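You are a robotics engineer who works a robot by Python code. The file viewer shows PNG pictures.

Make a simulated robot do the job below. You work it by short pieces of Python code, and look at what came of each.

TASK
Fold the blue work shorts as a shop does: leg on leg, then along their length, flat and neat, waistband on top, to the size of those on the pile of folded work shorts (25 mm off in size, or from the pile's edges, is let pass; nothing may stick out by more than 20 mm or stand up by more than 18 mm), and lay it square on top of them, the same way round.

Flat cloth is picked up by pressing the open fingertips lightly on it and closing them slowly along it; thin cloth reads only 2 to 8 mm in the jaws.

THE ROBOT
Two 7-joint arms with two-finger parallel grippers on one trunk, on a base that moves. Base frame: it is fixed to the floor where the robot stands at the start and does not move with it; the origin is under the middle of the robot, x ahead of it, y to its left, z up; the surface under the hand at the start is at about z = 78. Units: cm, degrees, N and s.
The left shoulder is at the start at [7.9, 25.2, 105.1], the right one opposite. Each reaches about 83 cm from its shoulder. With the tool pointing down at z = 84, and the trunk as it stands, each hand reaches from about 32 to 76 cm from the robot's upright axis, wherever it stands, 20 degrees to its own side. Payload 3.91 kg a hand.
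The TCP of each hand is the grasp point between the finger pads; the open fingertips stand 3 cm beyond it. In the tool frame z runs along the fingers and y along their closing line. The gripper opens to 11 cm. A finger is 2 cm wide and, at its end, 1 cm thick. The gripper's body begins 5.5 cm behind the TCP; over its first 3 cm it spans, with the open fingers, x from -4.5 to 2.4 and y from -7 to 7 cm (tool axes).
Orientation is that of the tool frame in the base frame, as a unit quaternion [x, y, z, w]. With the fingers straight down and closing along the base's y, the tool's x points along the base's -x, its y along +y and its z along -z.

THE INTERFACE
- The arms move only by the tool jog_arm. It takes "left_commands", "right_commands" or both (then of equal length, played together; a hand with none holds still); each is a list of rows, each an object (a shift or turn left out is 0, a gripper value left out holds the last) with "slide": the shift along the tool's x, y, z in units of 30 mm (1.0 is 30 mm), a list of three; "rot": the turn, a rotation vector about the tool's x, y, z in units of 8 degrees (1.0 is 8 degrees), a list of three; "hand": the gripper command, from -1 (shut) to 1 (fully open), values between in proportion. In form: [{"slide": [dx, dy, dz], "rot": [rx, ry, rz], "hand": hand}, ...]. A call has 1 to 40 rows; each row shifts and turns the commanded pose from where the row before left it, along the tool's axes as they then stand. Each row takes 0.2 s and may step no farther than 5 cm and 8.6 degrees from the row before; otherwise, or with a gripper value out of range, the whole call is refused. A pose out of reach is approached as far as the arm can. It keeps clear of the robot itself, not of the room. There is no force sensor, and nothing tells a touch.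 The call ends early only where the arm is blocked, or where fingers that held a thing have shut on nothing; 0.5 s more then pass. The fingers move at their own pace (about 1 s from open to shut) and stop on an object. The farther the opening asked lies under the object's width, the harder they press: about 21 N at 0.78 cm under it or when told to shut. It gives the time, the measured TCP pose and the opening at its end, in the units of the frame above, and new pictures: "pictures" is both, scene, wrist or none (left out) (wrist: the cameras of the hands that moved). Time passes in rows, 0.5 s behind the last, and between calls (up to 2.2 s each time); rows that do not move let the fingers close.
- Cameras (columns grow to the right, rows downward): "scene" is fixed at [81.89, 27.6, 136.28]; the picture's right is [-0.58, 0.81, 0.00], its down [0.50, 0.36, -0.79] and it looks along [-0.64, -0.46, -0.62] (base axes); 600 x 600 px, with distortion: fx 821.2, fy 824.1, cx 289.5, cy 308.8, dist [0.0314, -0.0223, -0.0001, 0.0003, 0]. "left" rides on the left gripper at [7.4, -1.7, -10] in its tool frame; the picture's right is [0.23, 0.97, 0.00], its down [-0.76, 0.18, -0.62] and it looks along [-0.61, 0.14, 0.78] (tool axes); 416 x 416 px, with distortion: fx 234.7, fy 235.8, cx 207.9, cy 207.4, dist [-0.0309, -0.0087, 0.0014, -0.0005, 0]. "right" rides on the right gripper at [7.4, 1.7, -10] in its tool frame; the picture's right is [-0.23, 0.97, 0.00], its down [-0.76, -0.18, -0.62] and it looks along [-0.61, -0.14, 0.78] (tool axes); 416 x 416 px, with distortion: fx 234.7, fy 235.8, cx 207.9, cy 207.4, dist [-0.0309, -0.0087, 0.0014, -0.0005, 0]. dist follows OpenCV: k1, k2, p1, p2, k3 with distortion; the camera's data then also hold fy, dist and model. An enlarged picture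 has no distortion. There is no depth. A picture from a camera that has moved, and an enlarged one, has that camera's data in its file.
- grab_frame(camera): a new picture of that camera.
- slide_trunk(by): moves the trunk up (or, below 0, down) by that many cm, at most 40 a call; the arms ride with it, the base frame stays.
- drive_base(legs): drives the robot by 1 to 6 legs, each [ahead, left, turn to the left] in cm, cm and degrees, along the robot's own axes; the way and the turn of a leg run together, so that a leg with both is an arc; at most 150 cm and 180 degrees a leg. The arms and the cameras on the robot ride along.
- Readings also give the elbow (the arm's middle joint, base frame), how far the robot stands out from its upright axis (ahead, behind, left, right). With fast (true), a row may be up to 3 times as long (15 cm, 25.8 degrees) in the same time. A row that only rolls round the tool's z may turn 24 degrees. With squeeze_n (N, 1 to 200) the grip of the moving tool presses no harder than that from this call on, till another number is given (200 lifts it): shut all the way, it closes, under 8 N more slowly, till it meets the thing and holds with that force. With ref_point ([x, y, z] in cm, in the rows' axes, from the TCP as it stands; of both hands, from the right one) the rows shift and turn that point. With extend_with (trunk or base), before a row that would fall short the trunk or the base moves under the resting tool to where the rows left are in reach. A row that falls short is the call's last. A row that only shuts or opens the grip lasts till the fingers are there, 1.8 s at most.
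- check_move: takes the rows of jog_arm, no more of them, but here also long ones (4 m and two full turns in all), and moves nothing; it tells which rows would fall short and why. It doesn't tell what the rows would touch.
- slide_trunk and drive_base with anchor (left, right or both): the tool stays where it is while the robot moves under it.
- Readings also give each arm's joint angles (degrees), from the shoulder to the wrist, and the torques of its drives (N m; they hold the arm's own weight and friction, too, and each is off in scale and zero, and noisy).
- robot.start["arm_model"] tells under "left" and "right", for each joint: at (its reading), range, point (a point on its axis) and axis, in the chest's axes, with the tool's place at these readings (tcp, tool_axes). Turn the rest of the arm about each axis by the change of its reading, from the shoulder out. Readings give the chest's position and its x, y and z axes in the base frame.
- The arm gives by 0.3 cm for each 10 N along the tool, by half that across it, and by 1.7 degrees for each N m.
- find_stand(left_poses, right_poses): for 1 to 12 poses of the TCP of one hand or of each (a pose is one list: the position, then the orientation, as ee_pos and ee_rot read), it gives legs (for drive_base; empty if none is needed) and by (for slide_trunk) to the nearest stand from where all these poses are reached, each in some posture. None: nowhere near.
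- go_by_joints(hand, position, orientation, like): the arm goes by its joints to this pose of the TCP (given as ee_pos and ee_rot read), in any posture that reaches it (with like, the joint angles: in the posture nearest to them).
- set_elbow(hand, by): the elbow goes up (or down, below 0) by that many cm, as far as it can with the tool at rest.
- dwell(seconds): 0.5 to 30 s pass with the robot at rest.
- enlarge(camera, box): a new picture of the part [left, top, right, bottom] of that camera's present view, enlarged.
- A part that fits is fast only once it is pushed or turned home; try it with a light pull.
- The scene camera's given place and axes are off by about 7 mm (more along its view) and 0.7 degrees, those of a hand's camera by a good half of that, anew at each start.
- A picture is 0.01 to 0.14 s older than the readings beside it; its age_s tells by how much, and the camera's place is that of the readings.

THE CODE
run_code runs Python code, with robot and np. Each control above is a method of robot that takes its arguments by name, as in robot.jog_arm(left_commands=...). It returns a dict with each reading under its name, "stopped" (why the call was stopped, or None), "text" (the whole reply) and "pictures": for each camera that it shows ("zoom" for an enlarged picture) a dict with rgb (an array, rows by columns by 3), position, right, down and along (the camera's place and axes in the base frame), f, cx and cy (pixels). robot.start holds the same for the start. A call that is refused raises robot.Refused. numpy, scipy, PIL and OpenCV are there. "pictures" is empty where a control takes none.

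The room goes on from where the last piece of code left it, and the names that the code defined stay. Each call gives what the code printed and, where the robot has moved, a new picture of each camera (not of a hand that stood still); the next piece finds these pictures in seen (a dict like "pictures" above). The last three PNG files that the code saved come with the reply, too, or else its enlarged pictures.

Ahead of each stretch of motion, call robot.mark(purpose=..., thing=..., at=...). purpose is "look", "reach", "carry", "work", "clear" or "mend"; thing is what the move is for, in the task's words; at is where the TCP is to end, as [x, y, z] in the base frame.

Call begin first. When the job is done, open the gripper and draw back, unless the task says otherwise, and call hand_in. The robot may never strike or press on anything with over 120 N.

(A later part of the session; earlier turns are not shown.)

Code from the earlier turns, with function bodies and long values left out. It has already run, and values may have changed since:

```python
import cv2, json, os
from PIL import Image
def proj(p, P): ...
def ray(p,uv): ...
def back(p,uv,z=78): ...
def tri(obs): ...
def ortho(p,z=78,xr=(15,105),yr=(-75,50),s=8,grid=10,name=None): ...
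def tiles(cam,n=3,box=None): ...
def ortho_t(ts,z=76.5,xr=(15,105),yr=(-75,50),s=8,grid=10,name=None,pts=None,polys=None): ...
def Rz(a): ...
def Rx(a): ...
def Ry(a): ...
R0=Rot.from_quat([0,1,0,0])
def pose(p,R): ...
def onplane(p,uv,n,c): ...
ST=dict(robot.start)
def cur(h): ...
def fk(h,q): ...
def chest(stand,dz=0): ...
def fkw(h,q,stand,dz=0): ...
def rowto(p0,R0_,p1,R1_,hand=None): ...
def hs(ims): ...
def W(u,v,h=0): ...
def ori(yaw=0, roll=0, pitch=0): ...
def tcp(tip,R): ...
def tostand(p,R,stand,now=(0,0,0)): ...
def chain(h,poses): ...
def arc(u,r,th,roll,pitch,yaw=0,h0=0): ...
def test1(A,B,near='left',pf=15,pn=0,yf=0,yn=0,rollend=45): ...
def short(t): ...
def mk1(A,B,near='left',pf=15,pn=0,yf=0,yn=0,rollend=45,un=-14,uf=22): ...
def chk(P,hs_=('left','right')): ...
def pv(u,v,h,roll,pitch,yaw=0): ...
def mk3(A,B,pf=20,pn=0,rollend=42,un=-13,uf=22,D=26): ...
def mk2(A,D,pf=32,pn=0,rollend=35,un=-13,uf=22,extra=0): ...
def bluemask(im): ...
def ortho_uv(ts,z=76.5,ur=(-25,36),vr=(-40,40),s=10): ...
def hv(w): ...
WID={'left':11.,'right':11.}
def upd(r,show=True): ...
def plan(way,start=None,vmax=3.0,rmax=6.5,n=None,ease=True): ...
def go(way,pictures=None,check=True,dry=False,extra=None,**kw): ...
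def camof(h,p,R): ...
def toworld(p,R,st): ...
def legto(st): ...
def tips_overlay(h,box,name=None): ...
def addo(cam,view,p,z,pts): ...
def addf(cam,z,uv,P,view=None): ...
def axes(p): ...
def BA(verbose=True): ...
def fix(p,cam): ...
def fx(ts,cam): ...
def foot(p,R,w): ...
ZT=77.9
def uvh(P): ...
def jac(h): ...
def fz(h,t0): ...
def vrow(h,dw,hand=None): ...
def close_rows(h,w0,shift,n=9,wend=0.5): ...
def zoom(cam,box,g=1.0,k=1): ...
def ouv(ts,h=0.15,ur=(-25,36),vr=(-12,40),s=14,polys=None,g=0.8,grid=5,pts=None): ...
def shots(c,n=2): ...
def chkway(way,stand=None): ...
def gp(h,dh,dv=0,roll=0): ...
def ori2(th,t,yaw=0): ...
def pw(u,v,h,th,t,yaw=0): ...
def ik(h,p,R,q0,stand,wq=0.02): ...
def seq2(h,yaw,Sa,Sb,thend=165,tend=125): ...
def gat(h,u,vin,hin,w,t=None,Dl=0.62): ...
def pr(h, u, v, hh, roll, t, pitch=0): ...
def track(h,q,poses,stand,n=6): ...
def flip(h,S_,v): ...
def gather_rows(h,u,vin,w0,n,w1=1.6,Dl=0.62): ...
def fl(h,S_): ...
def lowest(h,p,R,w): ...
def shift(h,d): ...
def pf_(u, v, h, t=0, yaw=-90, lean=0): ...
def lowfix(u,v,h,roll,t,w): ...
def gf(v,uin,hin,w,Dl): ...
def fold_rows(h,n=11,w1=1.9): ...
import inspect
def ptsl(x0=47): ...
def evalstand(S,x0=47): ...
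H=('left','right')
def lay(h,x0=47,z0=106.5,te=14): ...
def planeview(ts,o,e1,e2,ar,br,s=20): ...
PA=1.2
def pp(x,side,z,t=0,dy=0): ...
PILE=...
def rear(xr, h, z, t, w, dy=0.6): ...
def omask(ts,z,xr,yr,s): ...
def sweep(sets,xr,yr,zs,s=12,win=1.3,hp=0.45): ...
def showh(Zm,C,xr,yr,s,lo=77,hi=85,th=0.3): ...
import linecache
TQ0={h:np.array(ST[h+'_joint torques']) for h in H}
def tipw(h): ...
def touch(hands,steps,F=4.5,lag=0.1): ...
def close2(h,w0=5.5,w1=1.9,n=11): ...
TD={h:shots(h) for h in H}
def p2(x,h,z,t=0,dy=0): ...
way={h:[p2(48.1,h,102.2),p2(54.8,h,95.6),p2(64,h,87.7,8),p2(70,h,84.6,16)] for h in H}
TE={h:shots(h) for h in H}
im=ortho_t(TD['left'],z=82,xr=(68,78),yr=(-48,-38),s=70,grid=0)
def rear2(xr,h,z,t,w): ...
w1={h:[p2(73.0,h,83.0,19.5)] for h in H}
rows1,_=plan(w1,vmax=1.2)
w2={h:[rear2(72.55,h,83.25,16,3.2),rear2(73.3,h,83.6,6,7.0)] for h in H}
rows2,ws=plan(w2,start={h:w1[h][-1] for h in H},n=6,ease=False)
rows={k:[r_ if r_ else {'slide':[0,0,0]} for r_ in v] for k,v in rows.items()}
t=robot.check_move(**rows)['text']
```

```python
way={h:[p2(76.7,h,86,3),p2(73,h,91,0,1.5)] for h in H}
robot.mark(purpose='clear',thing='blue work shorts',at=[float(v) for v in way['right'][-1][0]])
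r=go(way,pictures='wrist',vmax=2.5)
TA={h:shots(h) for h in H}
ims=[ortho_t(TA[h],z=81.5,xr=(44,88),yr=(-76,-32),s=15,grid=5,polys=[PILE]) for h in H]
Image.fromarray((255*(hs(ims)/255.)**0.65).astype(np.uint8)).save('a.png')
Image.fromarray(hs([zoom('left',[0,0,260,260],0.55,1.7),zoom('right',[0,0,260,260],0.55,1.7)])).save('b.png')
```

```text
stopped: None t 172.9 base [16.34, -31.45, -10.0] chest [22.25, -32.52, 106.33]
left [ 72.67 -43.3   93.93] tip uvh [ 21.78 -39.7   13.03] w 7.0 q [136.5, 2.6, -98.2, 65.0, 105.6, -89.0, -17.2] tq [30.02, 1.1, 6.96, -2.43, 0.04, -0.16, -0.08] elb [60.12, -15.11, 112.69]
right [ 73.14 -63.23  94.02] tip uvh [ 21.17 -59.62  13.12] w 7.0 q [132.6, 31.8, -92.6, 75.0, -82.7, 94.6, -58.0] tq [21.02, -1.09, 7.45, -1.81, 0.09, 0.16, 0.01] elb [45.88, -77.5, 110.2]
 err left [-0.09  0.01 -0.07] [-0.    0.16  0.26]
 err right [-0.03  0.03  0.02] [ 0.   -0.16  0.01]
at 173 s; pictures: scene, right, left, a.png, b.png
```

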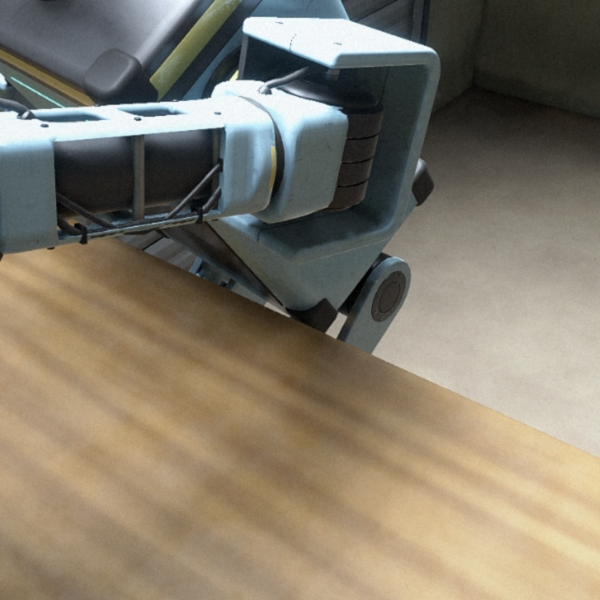

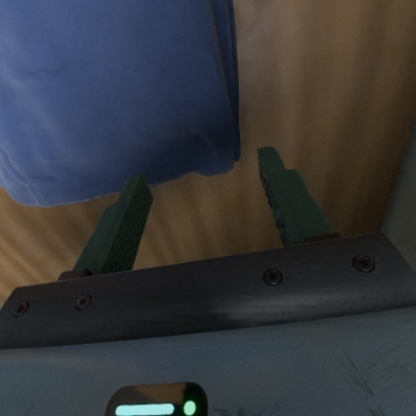

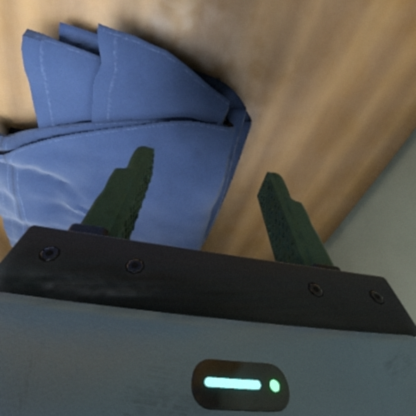

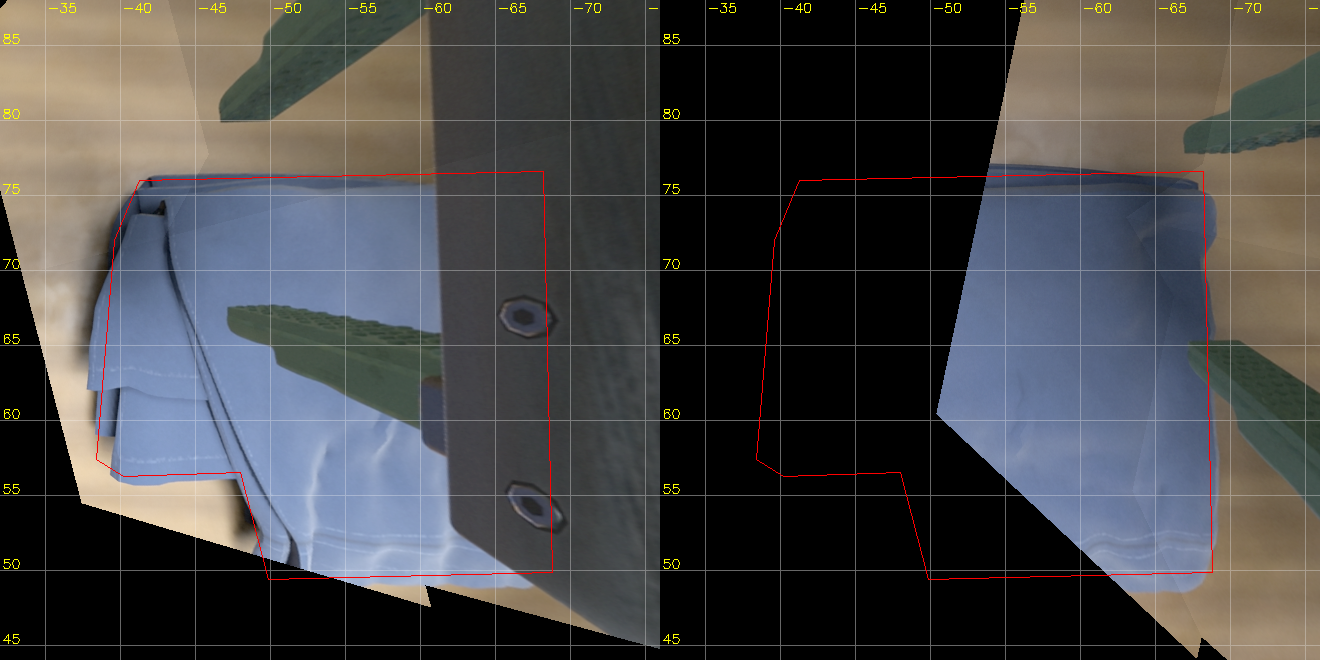

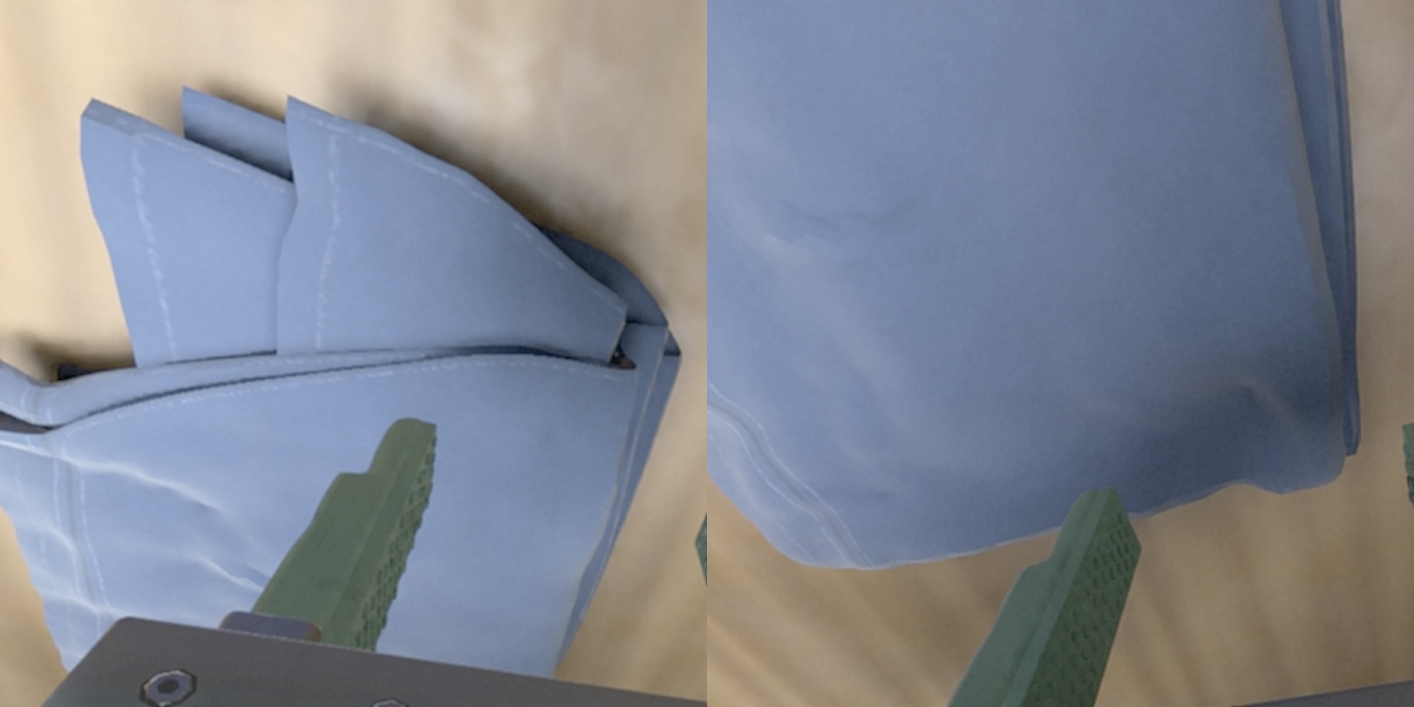

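```python
def pw(x,y,z,t=0,yaw=-90,lean=0):
    R=Rz(PA)*Rx(-lean)*Ry(t)*Rz(yaw)*R0; return tcp([x,y,z],R),R
way={'left':[(*pw(66.5,-42,87.5),2.5),(*pw(64.6,-41.9,83.6),0.3)]}
robot.mark(purpose='mend',thing='blue work shorts: draw the pleat out of the inner leg',at=[float(v) for v in pw(58.5,-43,80.5)[0]])
r=go(way,pictures='wrist',vmax=2.0)
TG=shots('left')
xr,yr,s=(50,80),(-58,-32),22
zs=np.arange(76.8,86,0.15)
Zm,C=sweep([TA['left'],TG],xr,yr,zs,s=s,win=1.3)
im=ortho_t(TG,z=81.2,xr=xr,yr=yr,s=s,grid=2,polys=[PILE])
Image.fromarray(hs([(255*(im/255.)**0.6).astype(np.uint8),showh(Zm,C,xr,yr,s)])).save('a.png')
```

```text
stopped: None t 175.4 base [16.34, -31.45, -10.0] chest [22.25, -32.51, 106.23]
left [ 64.61 -41.92  86.57] tip uvh [ 13.83 -37.87   5.67] w 0.88 q [134.0, 8.4, -103.0, 89.6, 101.1, -79.1, 0.0] tq [26.57, 2.01, 7.23, -1.89, -0.04, -0.07, -0.1] elb [61.01, -11.78, 110.9]
right [ 73.15 -63.23  93.99] tip uvh [ 21.18 -59.62  13.09] w 7.0 q [132.7, 31.8, -92.6, 74.8, -82.6, 94.7, -58.1] tq [21.25, -0.91, 7.3, -1.51, 0.0, 0.06, -0.03] elb [45.9, -77.51, 110.09]
 err left [ 0.01 -0.02 -0.03] [ 0.08 -0.24 -0.07]
at 175 s; pictures: scene, left, a.png
```

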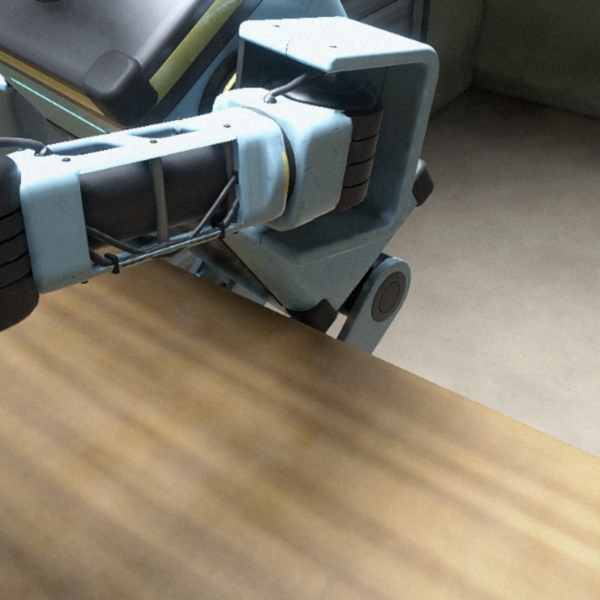

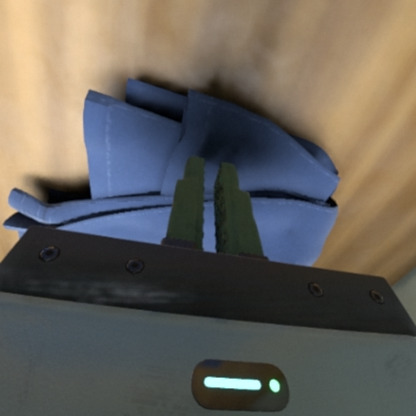

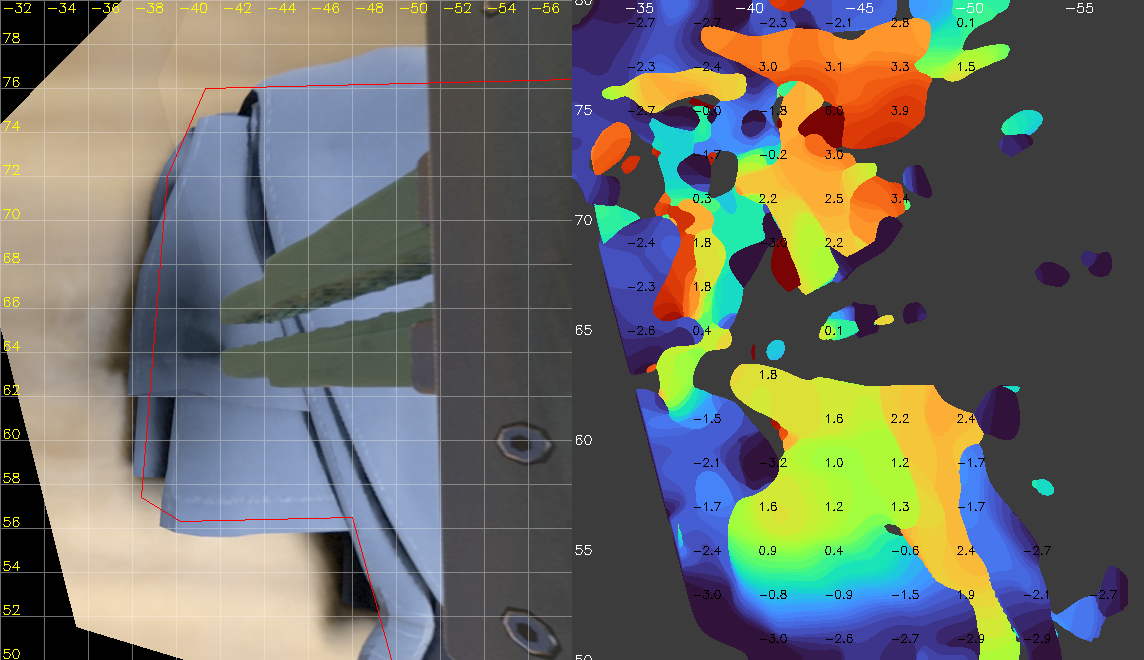

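```python
r=go({'left':[pw(64.6,-41.9,81.3)]},vmax=1.2)
TQ0['left']=np.array(ST['left_joint torques'])
touch(['left'],[0.3,0.25,0.2,0.15],F=2.5,lag=0.13)
Image.fromarray(hs([zoom('left',[100,50,300,250],0.55,1.9)])).save('a.png')
```

```text
stopped: None t 177.0 base [16.34, -31.45, -10.0] chest [22.25, -32.51, 106.23]
left [ 64.6  -41.89  84.37] tip uvh [ 13.8  -37.85   3.47] w 0.18 q [131.6, 8.4, -103.9, 89.4, 99.2, -77.5, 0.1] tq [27.43, 1.81, 7.16, -2.03, -0.06, -0.11, -0.05] elb [61.21, -11.79, 109.49]
right [ 73.15 -63.23  93.99] tip uvh [ 21.18 -59.62  13.09] w 7.0 q [132.7, 31.8, -92.6, 74.8, -82.6, 94.7, -58.1] tq [21.11, -0.76, 7.09, -1.8, 0.03, 0.02, 0.0] elb [45.9, -77.51, 110.09]
 err left [0.   0.01 0.07] [-0.08  0.24 -0.07]
left down 0.3 tip [ 64.64 -41.87  81.12] lag 0.05 F 2.4 None
left down 0.55 tip [ 64.62 -41.9   80.82] lag -0.0 F 3.7 None
at 178 s; pictures: scene, left, a.png
```

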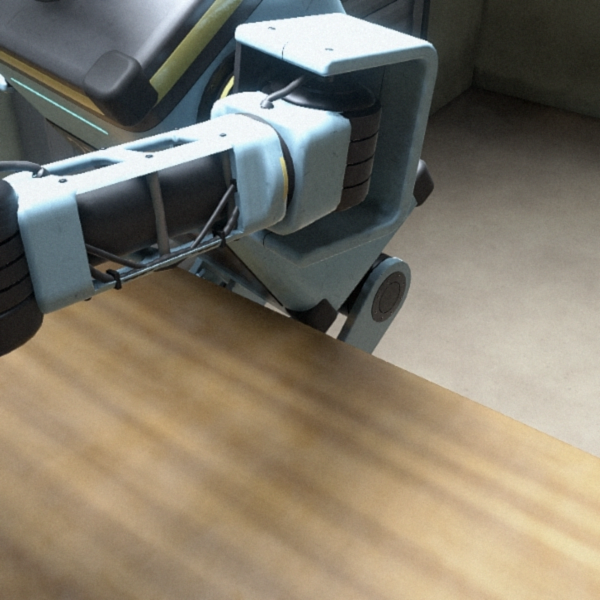

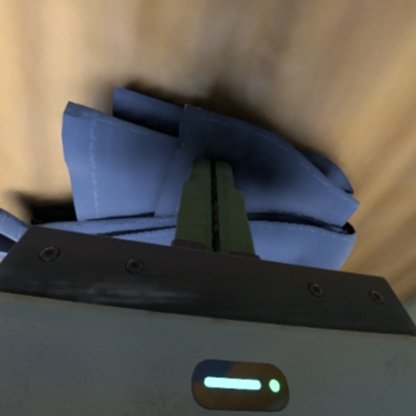

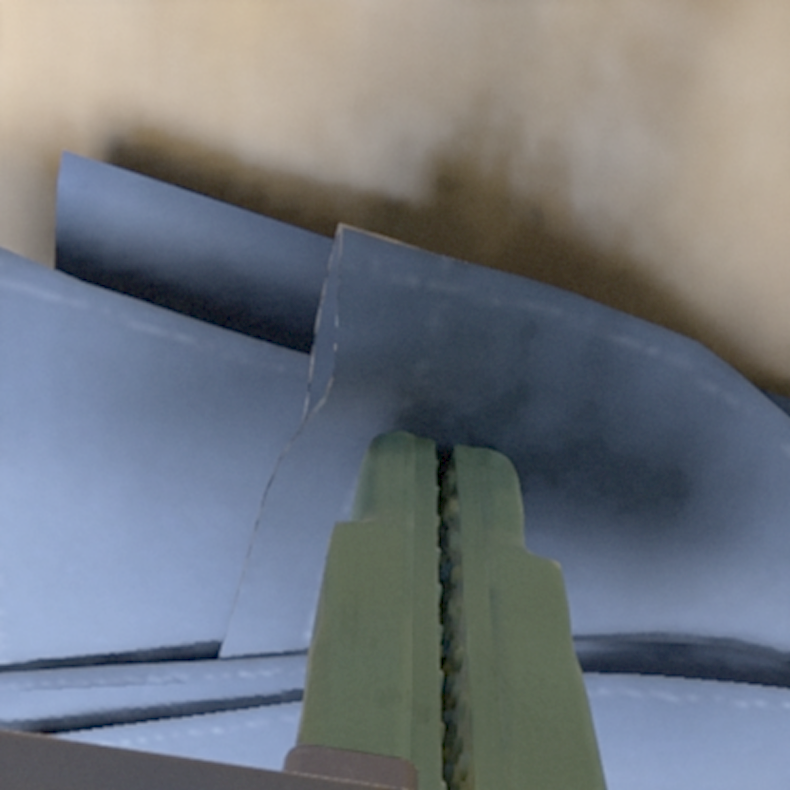

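```python
d=np.array([-3.0,-0.7,-0.08])
rows=[vrow('left',d/5) for i in range(5)]
r=upd(robot.jog_arm(left_commands=rows,pictures='wrist')); print(tipw('left'),fz('left',TQ0['left']))
def lv(z=81.2,xr=(46,80),yr=(-58,-32),s=20,name='a.png'):
    T=shots('left'); im=ortho_t(T,z=z,xr=xr,yr=yr,s=s,grid=2,polys=[PILE])
    R_=shots('right'); im2=ortho_t(R_,z=82.5,xr=xr,yr=(-76,-50),s=s,grid=2,polys=[PILE])
    Image.fromarray((255*(hs([im,im2])/255.)**0.6).astype(np.uint8)).save(name); return T,R_
TH,_=lv()
```

```text
stopped: None t 179.5 base [16.34, -31.45, -10.0] chest [22.26, -32.51, 106.2]
left [ 61.69 -42.56  83.71] tip uvh [ 10.86 -38.36   2.81] w 0.2 q [132.0, 7.3, -104.6, 93.9, 98.5, -76.0, 5.5] tq [25.26, -0.47, 7.49, -1.17, 0.15, -0.06, -0.02] elb [61.1, -12.49, 109.6]
right [ 73.15 -63.23  94.  ] tip uvh [ 21.18 -59.62  13.1 ] w 7.0 q [132.7, 31.8, -92.5, 74.8, -82.6, 94.7, -58.1] tq [21.4, -0.63, 7.51, -2.02, -0.02, 0.05, 0.0] elb [45.9, -77.51, 110.09]
[ 61.67731348 -42.56436887  80.71003001] 2.1722262361636124
at 179 s; pictures: scene, left, a.png
```

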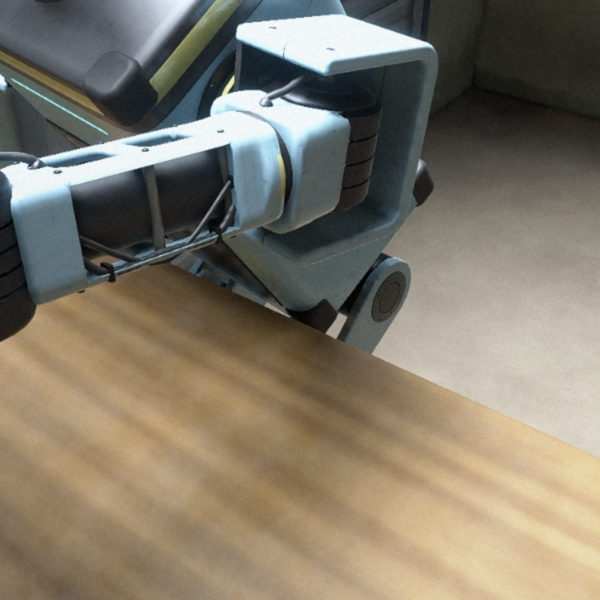

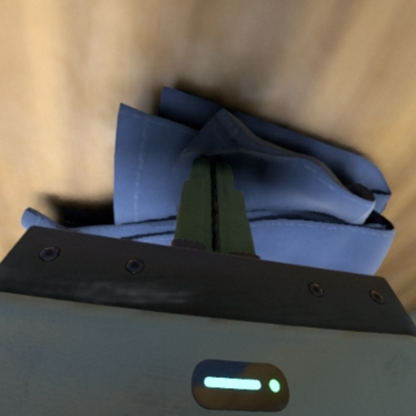

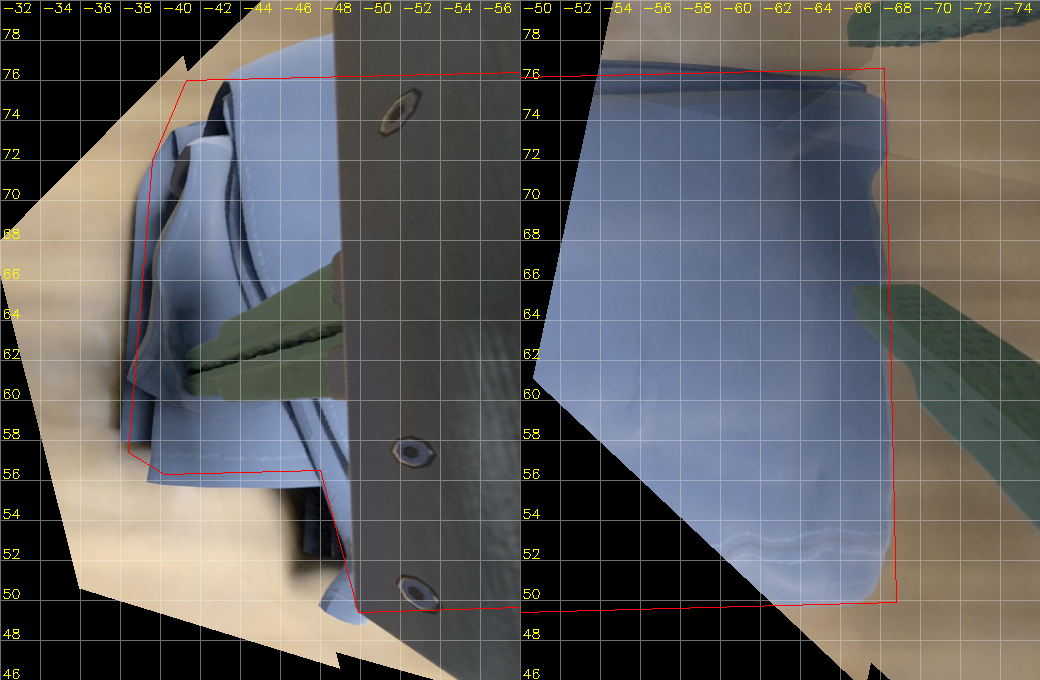

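```python
Image.fromarray(hs([zoom('left',[140,70,280,210],0.5,1.9),zoom('left',[280,120,410,250],0.5,1.9)])).save('a.png')
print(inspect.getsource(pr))
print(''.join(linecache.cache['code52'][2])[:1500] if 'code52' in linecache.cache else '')
```

```text
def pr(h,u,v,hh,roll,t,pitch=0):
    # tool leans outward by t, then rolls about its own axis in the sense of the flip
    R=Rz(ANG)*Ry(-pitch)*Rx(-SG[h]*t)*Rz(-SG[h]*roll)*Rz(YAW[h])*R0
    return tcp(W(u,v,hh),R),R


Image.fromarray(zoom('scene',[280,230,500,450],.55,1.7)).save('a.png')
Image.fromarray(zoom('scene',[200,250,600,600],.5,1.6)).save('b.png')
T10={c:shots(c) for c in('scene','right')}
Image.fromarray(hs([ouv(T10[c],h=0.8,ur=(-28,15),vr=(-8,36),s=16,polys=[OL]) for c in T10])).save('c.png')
at 179 s; pictures: a.png
```

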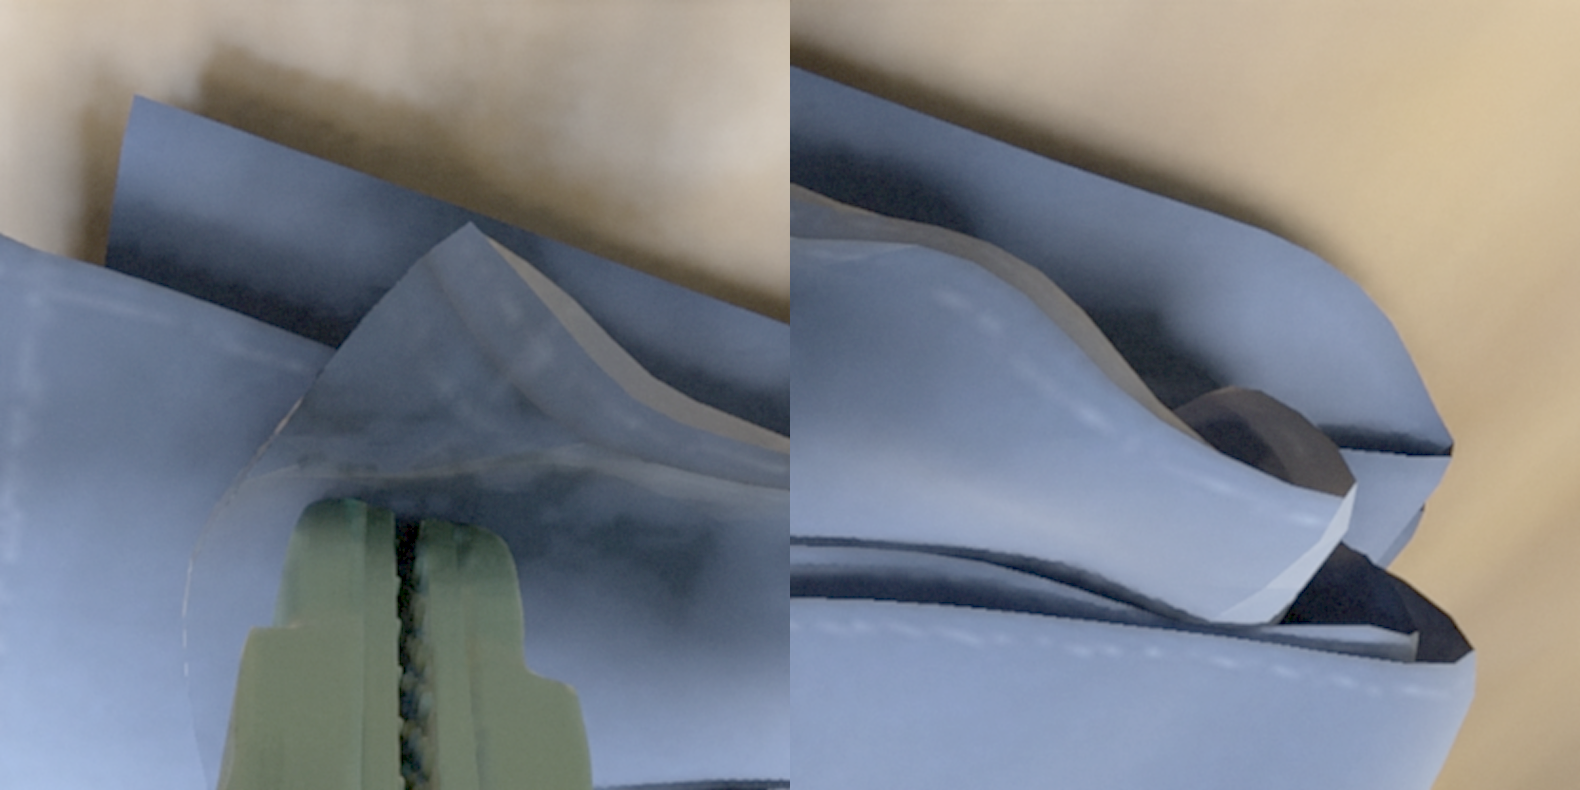

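```python
NOW=tuple(ST['robot x, y, heading'])
def side(L,w,lean=50,az=0,yaw=0):
    # L: inner tip edge of the lower finger; hand leans to +y (az turns the lean direction about z)
    R=Rz(PA+az)*Rx(-lean)*Rz(yaw)*R0
    c=R.apply([0,1,0]); c=c*np.sign(c[2])
    return tcp(np.array(L)+c*w/2,R),R,w
for yaw in (0,-180):
  for lean,az in((50,0),(50,-15),(40,0),(55,-10),(50,15)):
    P=[pw(61.7,-42,84.5),side([62.5,-35.5,83.5],2.5,lean,az,yaw)[:2],side([63,-39.8,80.9],2.5,lean,az,yaw)[:2],side([57.3,-41,81.4],0.3,lean,az,yaw)[:2]]
    o=track('left',np.array(ST['left_joint angles']),P,NOW,n=5)
    print(yaw,lean,az,[round(a[1],2) for a in o],o[2][0].round(),o[3][0].round(),o[3][2][3].round(),chk({'left':P},('left',)),lowest('left',*side([63,-39.8,80.9],2.5,lean,az,yaw))[0]+ZT)
```

```text
0 50 0 [np.float64(0.0), np.float64(0.01), np.float64(0.0), np.float64(0.0)] [ 118.   40. -101.  117.   82.  -29.   88.] [113.  40. -98. 127.  63. -34. 106.] [ 58.   6. 100.] OK 80.13000000000001
0 50 -15 [np.float64(0.0), np.float64(0.0), np.float64(0.0), np.float64(0.0)] [117.  38. -99. 108. 112. -36.  49.] [ 120.   38. -105.  118.  100.  -29.   65.] [ 59.   5. 103.] OK 80.13000000000001
0 40 0 [np.float64(0.0), np.float64(0.0), np.float64(0.0), np.float64(0.0)] [ 123.   35. -102.  115.   84.  -39.   92.] [ 122.   35. -102.  125.   70.  -41.  109.] [ 60.   3. 104.] OK 80.26
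0 55 -10 [np.float64(0.0), np.float64(0.0), np.float64(0.0), np.float64(0.0)] [115.  41. -99. 111. 110. -29.  52.] [ 120.   40. -107.  121.   92.  -21.   73.] [ 59.   6. 103.] OK 80.08000000000001
0 50 15 [np.float64(0.0), np.float64(0.01), np.float64(0.0), np.float64(0.0)] [107.  40. -90. 124.  51. -42. 121.] [103.  39. -89. 133.  40. -51. 131.] [57.  6. 95.] OK 80.13000000000001
-180 50 0 [np.float64(0.0), np.float64(0.01), np.float64(0.0), np.float64(0.0)] [ 121.   40. -104.  117.   82.  -27.  -91.] [ 116.   40. -101.  127.   62.  -32.  -72.] [ 59.   6. 101.] OK 80.13000000000001
-180 50 -15 [np.float64(0.0), np.float64(0.01), np.float64(0.0), np.float64(0.0)] [ 110.   38.  -89.  108.  106.  -42. -128.] [ 111.   39.  -94.  118.   94.  -37. -113.] [58.  6. 99.] OK 80.13000000000001
-180 40 0 [np.float64(0.0), np.float64(0.01), np.float64(0.0), np.float64(0.0)] [ 123.   35. -102.  115.   84.  -39.  -88.] [ 122.   35. -102.  125.   70.  -41.  -71.] [ 60.   3. 104.] OK 80.26
-180 55 -10 [np.float64(0.0), np.float64(0.01), np.float64(0.0), np.float64(0.0)] [ 109.   41.  -91.  111.  104.  -34. -125.] [ 110.   42.  -96.  121.   88.  -29. -107.] [58.  7. 99.] OK 80.08000000000001
-180 50 15 [np.float64(0.0), np.float64(0.0), np.float64(0.0), np.float64(0.0)] [ 126.   38. -111.  124.   44.  -31.  -42.] [ 120.   37. -107.  133.   34.  -42.  -33.] [ 59.   4. 103.] OK 80.13000000000001
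at 179 s; pictures: scene
```

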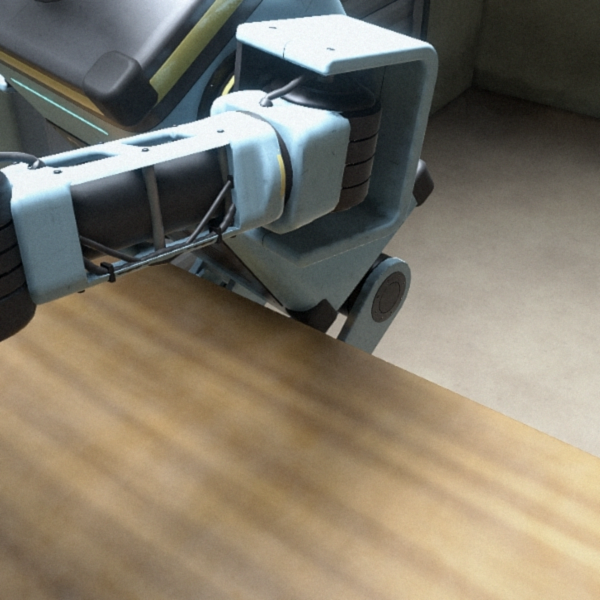

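```python
WID['left']=0.2
way={'left':[(*pw(61.7,-42.3,83.2,0,-88,2),0.6),side([62.2,-38,84],2.0,28,-5,-42),side([62.6,-35.8,82.0],2.8,54,-10,0)]}
robot.mark(purpose='mend',thing='blue work shorts: pinch the inner leg at its hem corner',at=[float(v) for v in side([63,-39.8,80.9],2.5,54,-10)[0]])
r=go(way,pictures='wrist',vmax=1.6,rmax=8)
TI=shots('left')
Image.fromarray(hs([zoom('left',[80,0,380,300],0.55,2)])).save('a.png')
im=ortho_t(TI,z=81.2,xr=(50,80),yr=(-58,-30),s=22,grid=2,polys=[PILE])
Image.fromarray((255*(im/255.)**0.6).astype(np.uint8)).save('b.png'); print(TI[0]['position'])
```

```text
stopped: None t 183.0 base [16.34, -31.45, -10.0] chest [22.26, -32.5, 106.14]
left [ 62.71 -34.27  84.88] tip uvh [ 11.84 -32.51   5.21] w 2.72 q [112.8, 47.8, -93.8, 115.2, 108.8, -34.3, 52.2] tq [21.93, 1.61, 7.79, 0.73, 0.13, 0.57, -0.04] elb [56.1, 10.1, 100.51]
right [ 73.14 -63.23  94.  ] tip uvh [ 21.17 -59.61  13.1 ] w 7.0 q [133.2, 31.8, -93.3, 74.8, -82.0, 94.3, -58.1] tq [21.09, -1.26, 7.35, -2.01, -0.01, 0.09, 0.0] elb [45.89, -77.51, 110.28]
 err left [-0.14 -0.06 -0.02] [0.1  0.03 0.03]
[ 56.43758825 -26.0881439   92.41817023]
at 183 s; pictures: scene, left, a.png, b.png
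```

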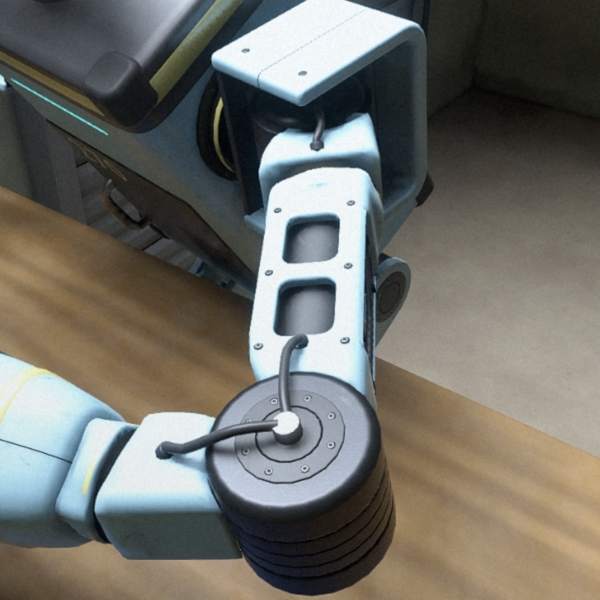

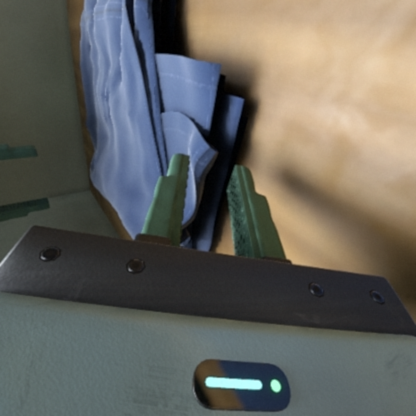

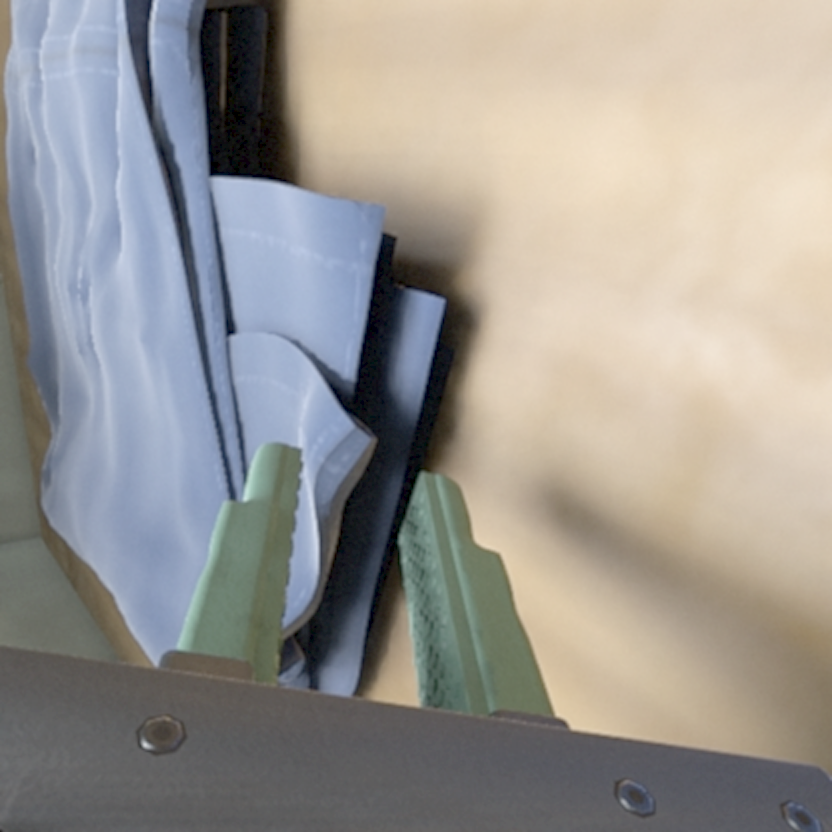

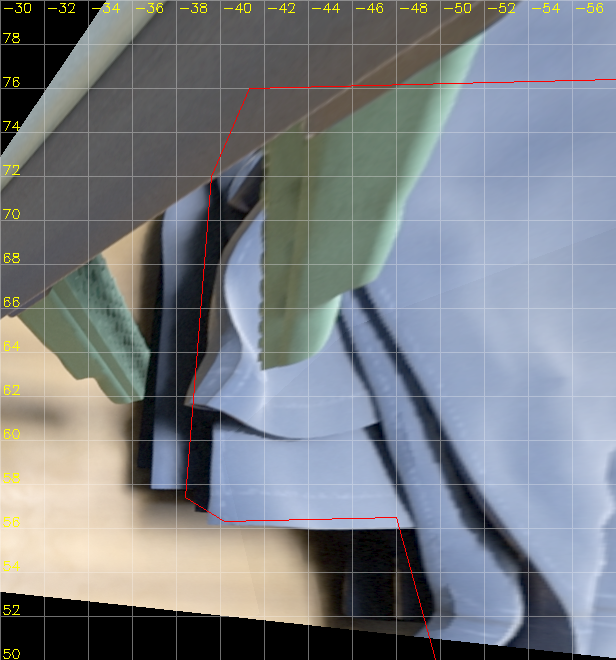

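```python
def zp(cam,box): return fix(robot.enlarge(camera=cam,box=box)['pictures']['zoom'],cam)
def vis(p,g=0.5,k=2,pts=None,grid=True):
    im=cv2.resize((255*(p['rgb']/255.)**g).astype(np.uint8),None,fx=k,fy=k,interpolation=cv2.INTER_CUBIC)
    if pts is not None:
        for q in proj(p,np.array(pts)): cv2.circle(im,(int(q[0]*k+k/2),int(q[1]*k+k/2)),3,(255,0,0),-1)
    return im
Z1=zp('left',[150,70,270,190])
r=go({'left':[side([62.2,-37.5,80.9],2.8,54,-10,0)]},vmax=1.0,pictures='wrist')
Z2=zp('left',[150,70,270,190])
Image.fromarray(hs([vis(Z1),vis(Z2)])).save('a.png')
```

```text
stopped: None t 184.1 base [16.34, -31.45, -10.0] chest [22.27, -32.51, 106.14]
left [ 62.54 -35.89  83.79] tip uvh [ 11.58 -34.11   4.12] w 2.72 q [112.1, 44.9, -94.8, 113.9, 106.2, -32.6, 54.3] tq [22.7, 0.76, 7.49, 1.02, 0.08, 0.53, -0.01] elb [56.9, 8.7, 100.0]
right [ 73.15 -63.23  93.99] tip uvh [ 21.18 -59.62  13.09] w 7.0 q [133.3, 31.7, -93.4, 74.8, -82.0, 94.3, -58.1] tq [21.0, -0.53, 6.87, -1.93, 0.02, 0.07, 0.05] elb [45.89, -77.51, 110.28]
 err left [ 0.09  0.02 -0.01] [0.1  0.03 0.03]
at 184 s; pictures: scene, left, a.png
```

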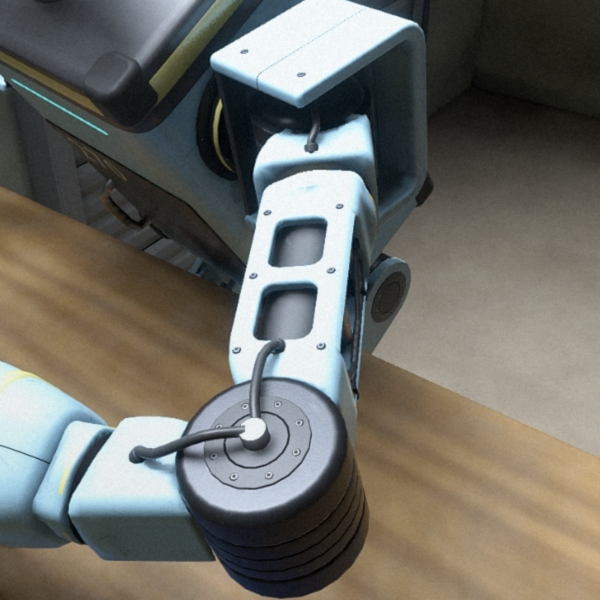

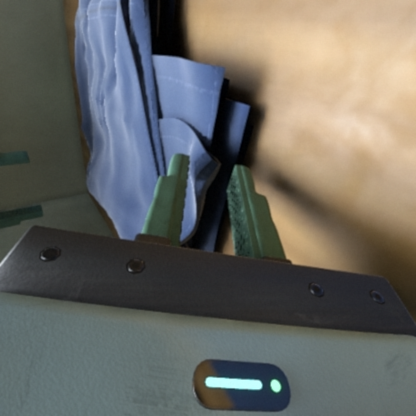

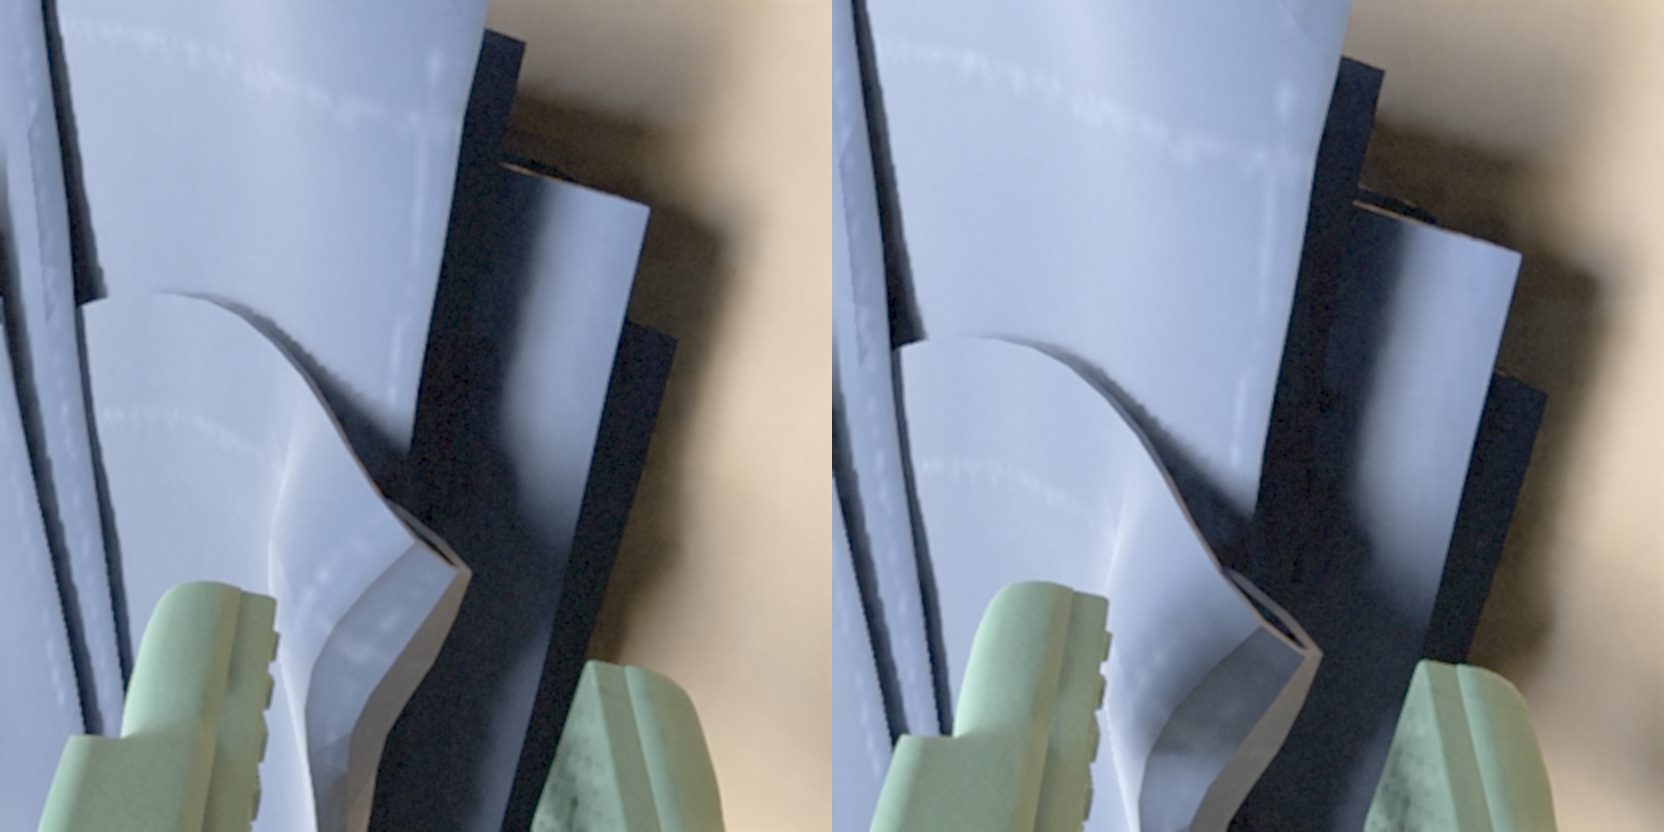

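```python
def t2(Za,Zb,a,b,k=2,off=832):
    X,e=tri([(Za,(np.array(a)-k/2+.5)/k),(Zb,(np.array([b[0]-off,b[1]])-k/2+.5)/k)]); return X.round(2),np.round(e,2)
for n,a,b in[('corner',(471,573),(1323,654)),('pile top hem',(526,43),(1385,70)),('pile mid',(650,206),(1522,254)),('pile low',(677,341),(1548,396)),('inner hem at waist',(80,305),(893,350)),('stitch',(433,58),(1284,92)),('edge',(432,660),(1286,748))]:
    print(n,*t2(Z1,Z2,a,b))
p,R=cur('left'); w=2.72
Lp=[p+R.apply([x,w/2,3]) for x in(1,-1)]; Up=[p+R.apply([x,-w/2,3]) for x in(1,-1)]
print(np.round(Lp,2),np.round(Up,2)); print(proj(Z2,np.array(Lp+Up))*2+[832,0])
```

```text
corner [ 61.79 -38.69  80.87] [0.01 0.01]
pile top hem [ 56.79 -40.39  79.78] [0.02 0.02]
pile mid [ 58.   -38.4   79.57] [0.01 0.01]
pile low [ 59.42 -38.9   78.19] [0.02 0.02]
inner hem at waist [ 60.58 -45.83  81.91] [0.01 0.01]
stitch [ 57.01 -39.55  81.64] [0.02 0.02]
edge [ 62.65 -38.49  81.37] [0.04 0.04]
[[ 61.3  -37.34  80.92]
 [ 63.28 -37.65  80.92]] [[ 61.06 -38.93  83.12]
 [ 63.04 -39.23  83.12]]
[[1419.2453753   658.21367959]
 [1359.26251142  833.78248938]
 [1128.26905959  596.02662785]
 [1089.47276378  780.76680317]]
at 184 s; pictures: none, as the robot has not moved
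```

```python
WID['left']=2.8
way={'left':[side([62.4,-38.2,80.35],2.8,54,-10),side([62.4,-39.2,80.55],2.8,54,-10),side([62.4,-39.9,80.9],2.8,54,-10)]}
r=go(way,vmax=0.6,pictures='wrist',ease=False)
Z3=zp('left',[150,90,280,220])
Image.fromarray(vis(Z3,0.45)).save('a.png')
```

```text
stopped: None t 185.4 base [16.34, -31.45, -10.0] chest [22.27, -32.51, 106.23]
left [ 62.61 -38.34  83.84] tip uvh [ 11.52 -36.56   4.17] w 2.74 q [113.5, 40.6, -96.5, 111.8, 104.7, -30.9, 57.3] tq [23.52, 0.95, 7.24, 0.19, 0.01, 0.51, 0.05] elb [58.11, 6.39, 100.39]
right [ 73.15 -63.23  93.99] tip uvh [ 21.18 -59.62  13.09] w 7.0 q [133.1, 31.7, -93.4, 74.8, -82.1, 94.2, -58.1] tq [21.62, -0.83, 7.1, -1.72, 0.0, 0.11, 0.02] elb [45.89, -77.51, 110.28]
 err left [-0.04 -0.03  0.04] [ 0.09 -0.13 -0.02]
at 186 s; pictures: scene, left, a.png
```

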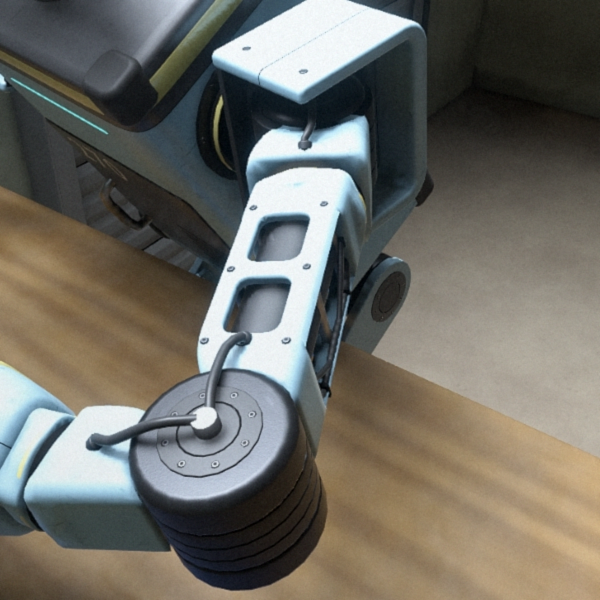

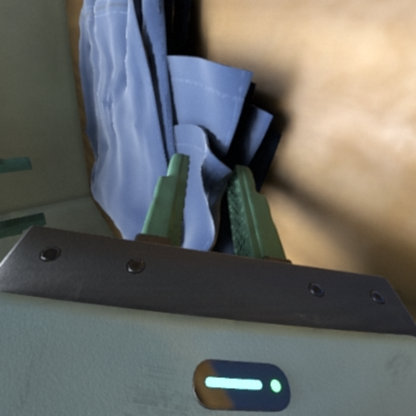

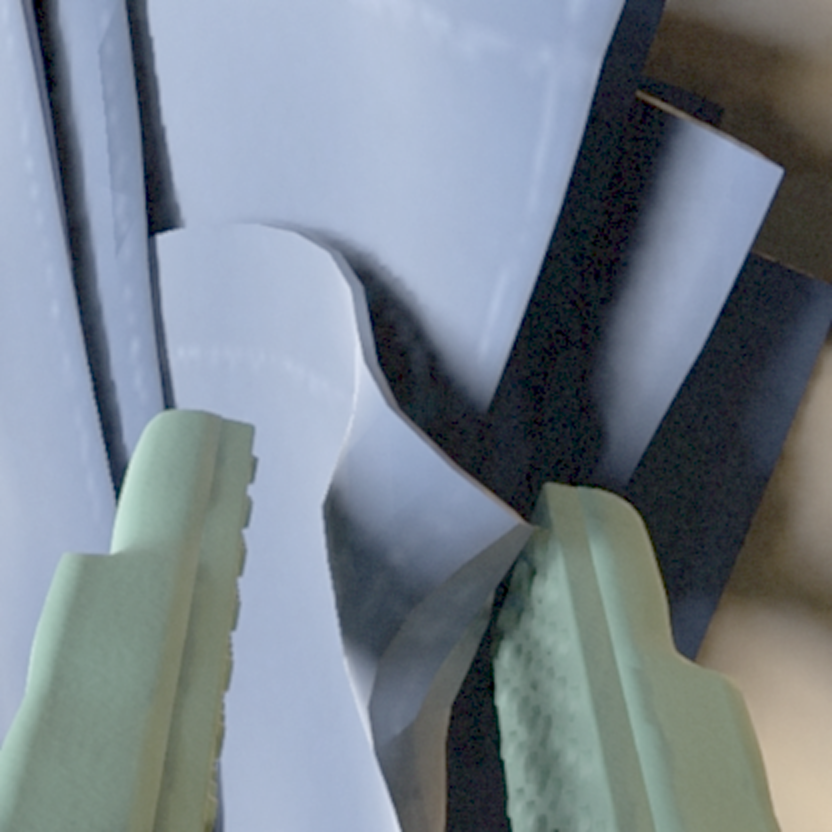

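```python
way={'left':[side([62.4,-39.5,82.0],2.8,54,-10),side([62.4,-39.7,83.0],2.8,54,-10)]}
r=go(way,vmax=0.6,pictures='wrist',ease=False)
Z4=zp('left',[150,90,280,220])
Image.fromarray(vis(Z4,0.45)).save('a.png')
```

```text
stopped: None t 186.7 base [16.34, -31.45, -10.0] chest [22.27, -32.51, 106.22]
left [ 62.64 -38.15  85.87] tip uvh [ 11.56 -36.38   6.2 ] w 2.72 q [115.2, 41.4, -95.1, 112.9, 105.5, -32.6, 58.9] tq [23.65, 0.21, 7.51, 0.65, -0.01, 0.56, 0.01] elb [57.99, 6.78, 101.28]
right [ 73.15 -63.23  93.99] tip uvh [ 21.18 -59.62  13.09] w 7.0 q [133.1, 31.8, -93.4, 74.8, -82.1, 94.2, -58.1] tq [21.01, -0.89, 7.28, -1.89, 0.0, 0.07, 0.0] elb [45.89, -77.51, 110.28]
 err left [-0.01 -0.04 -0.03] [ 0.09 -0.13 -0.02]
at 187 s; pictures: scene, left, a.png
```

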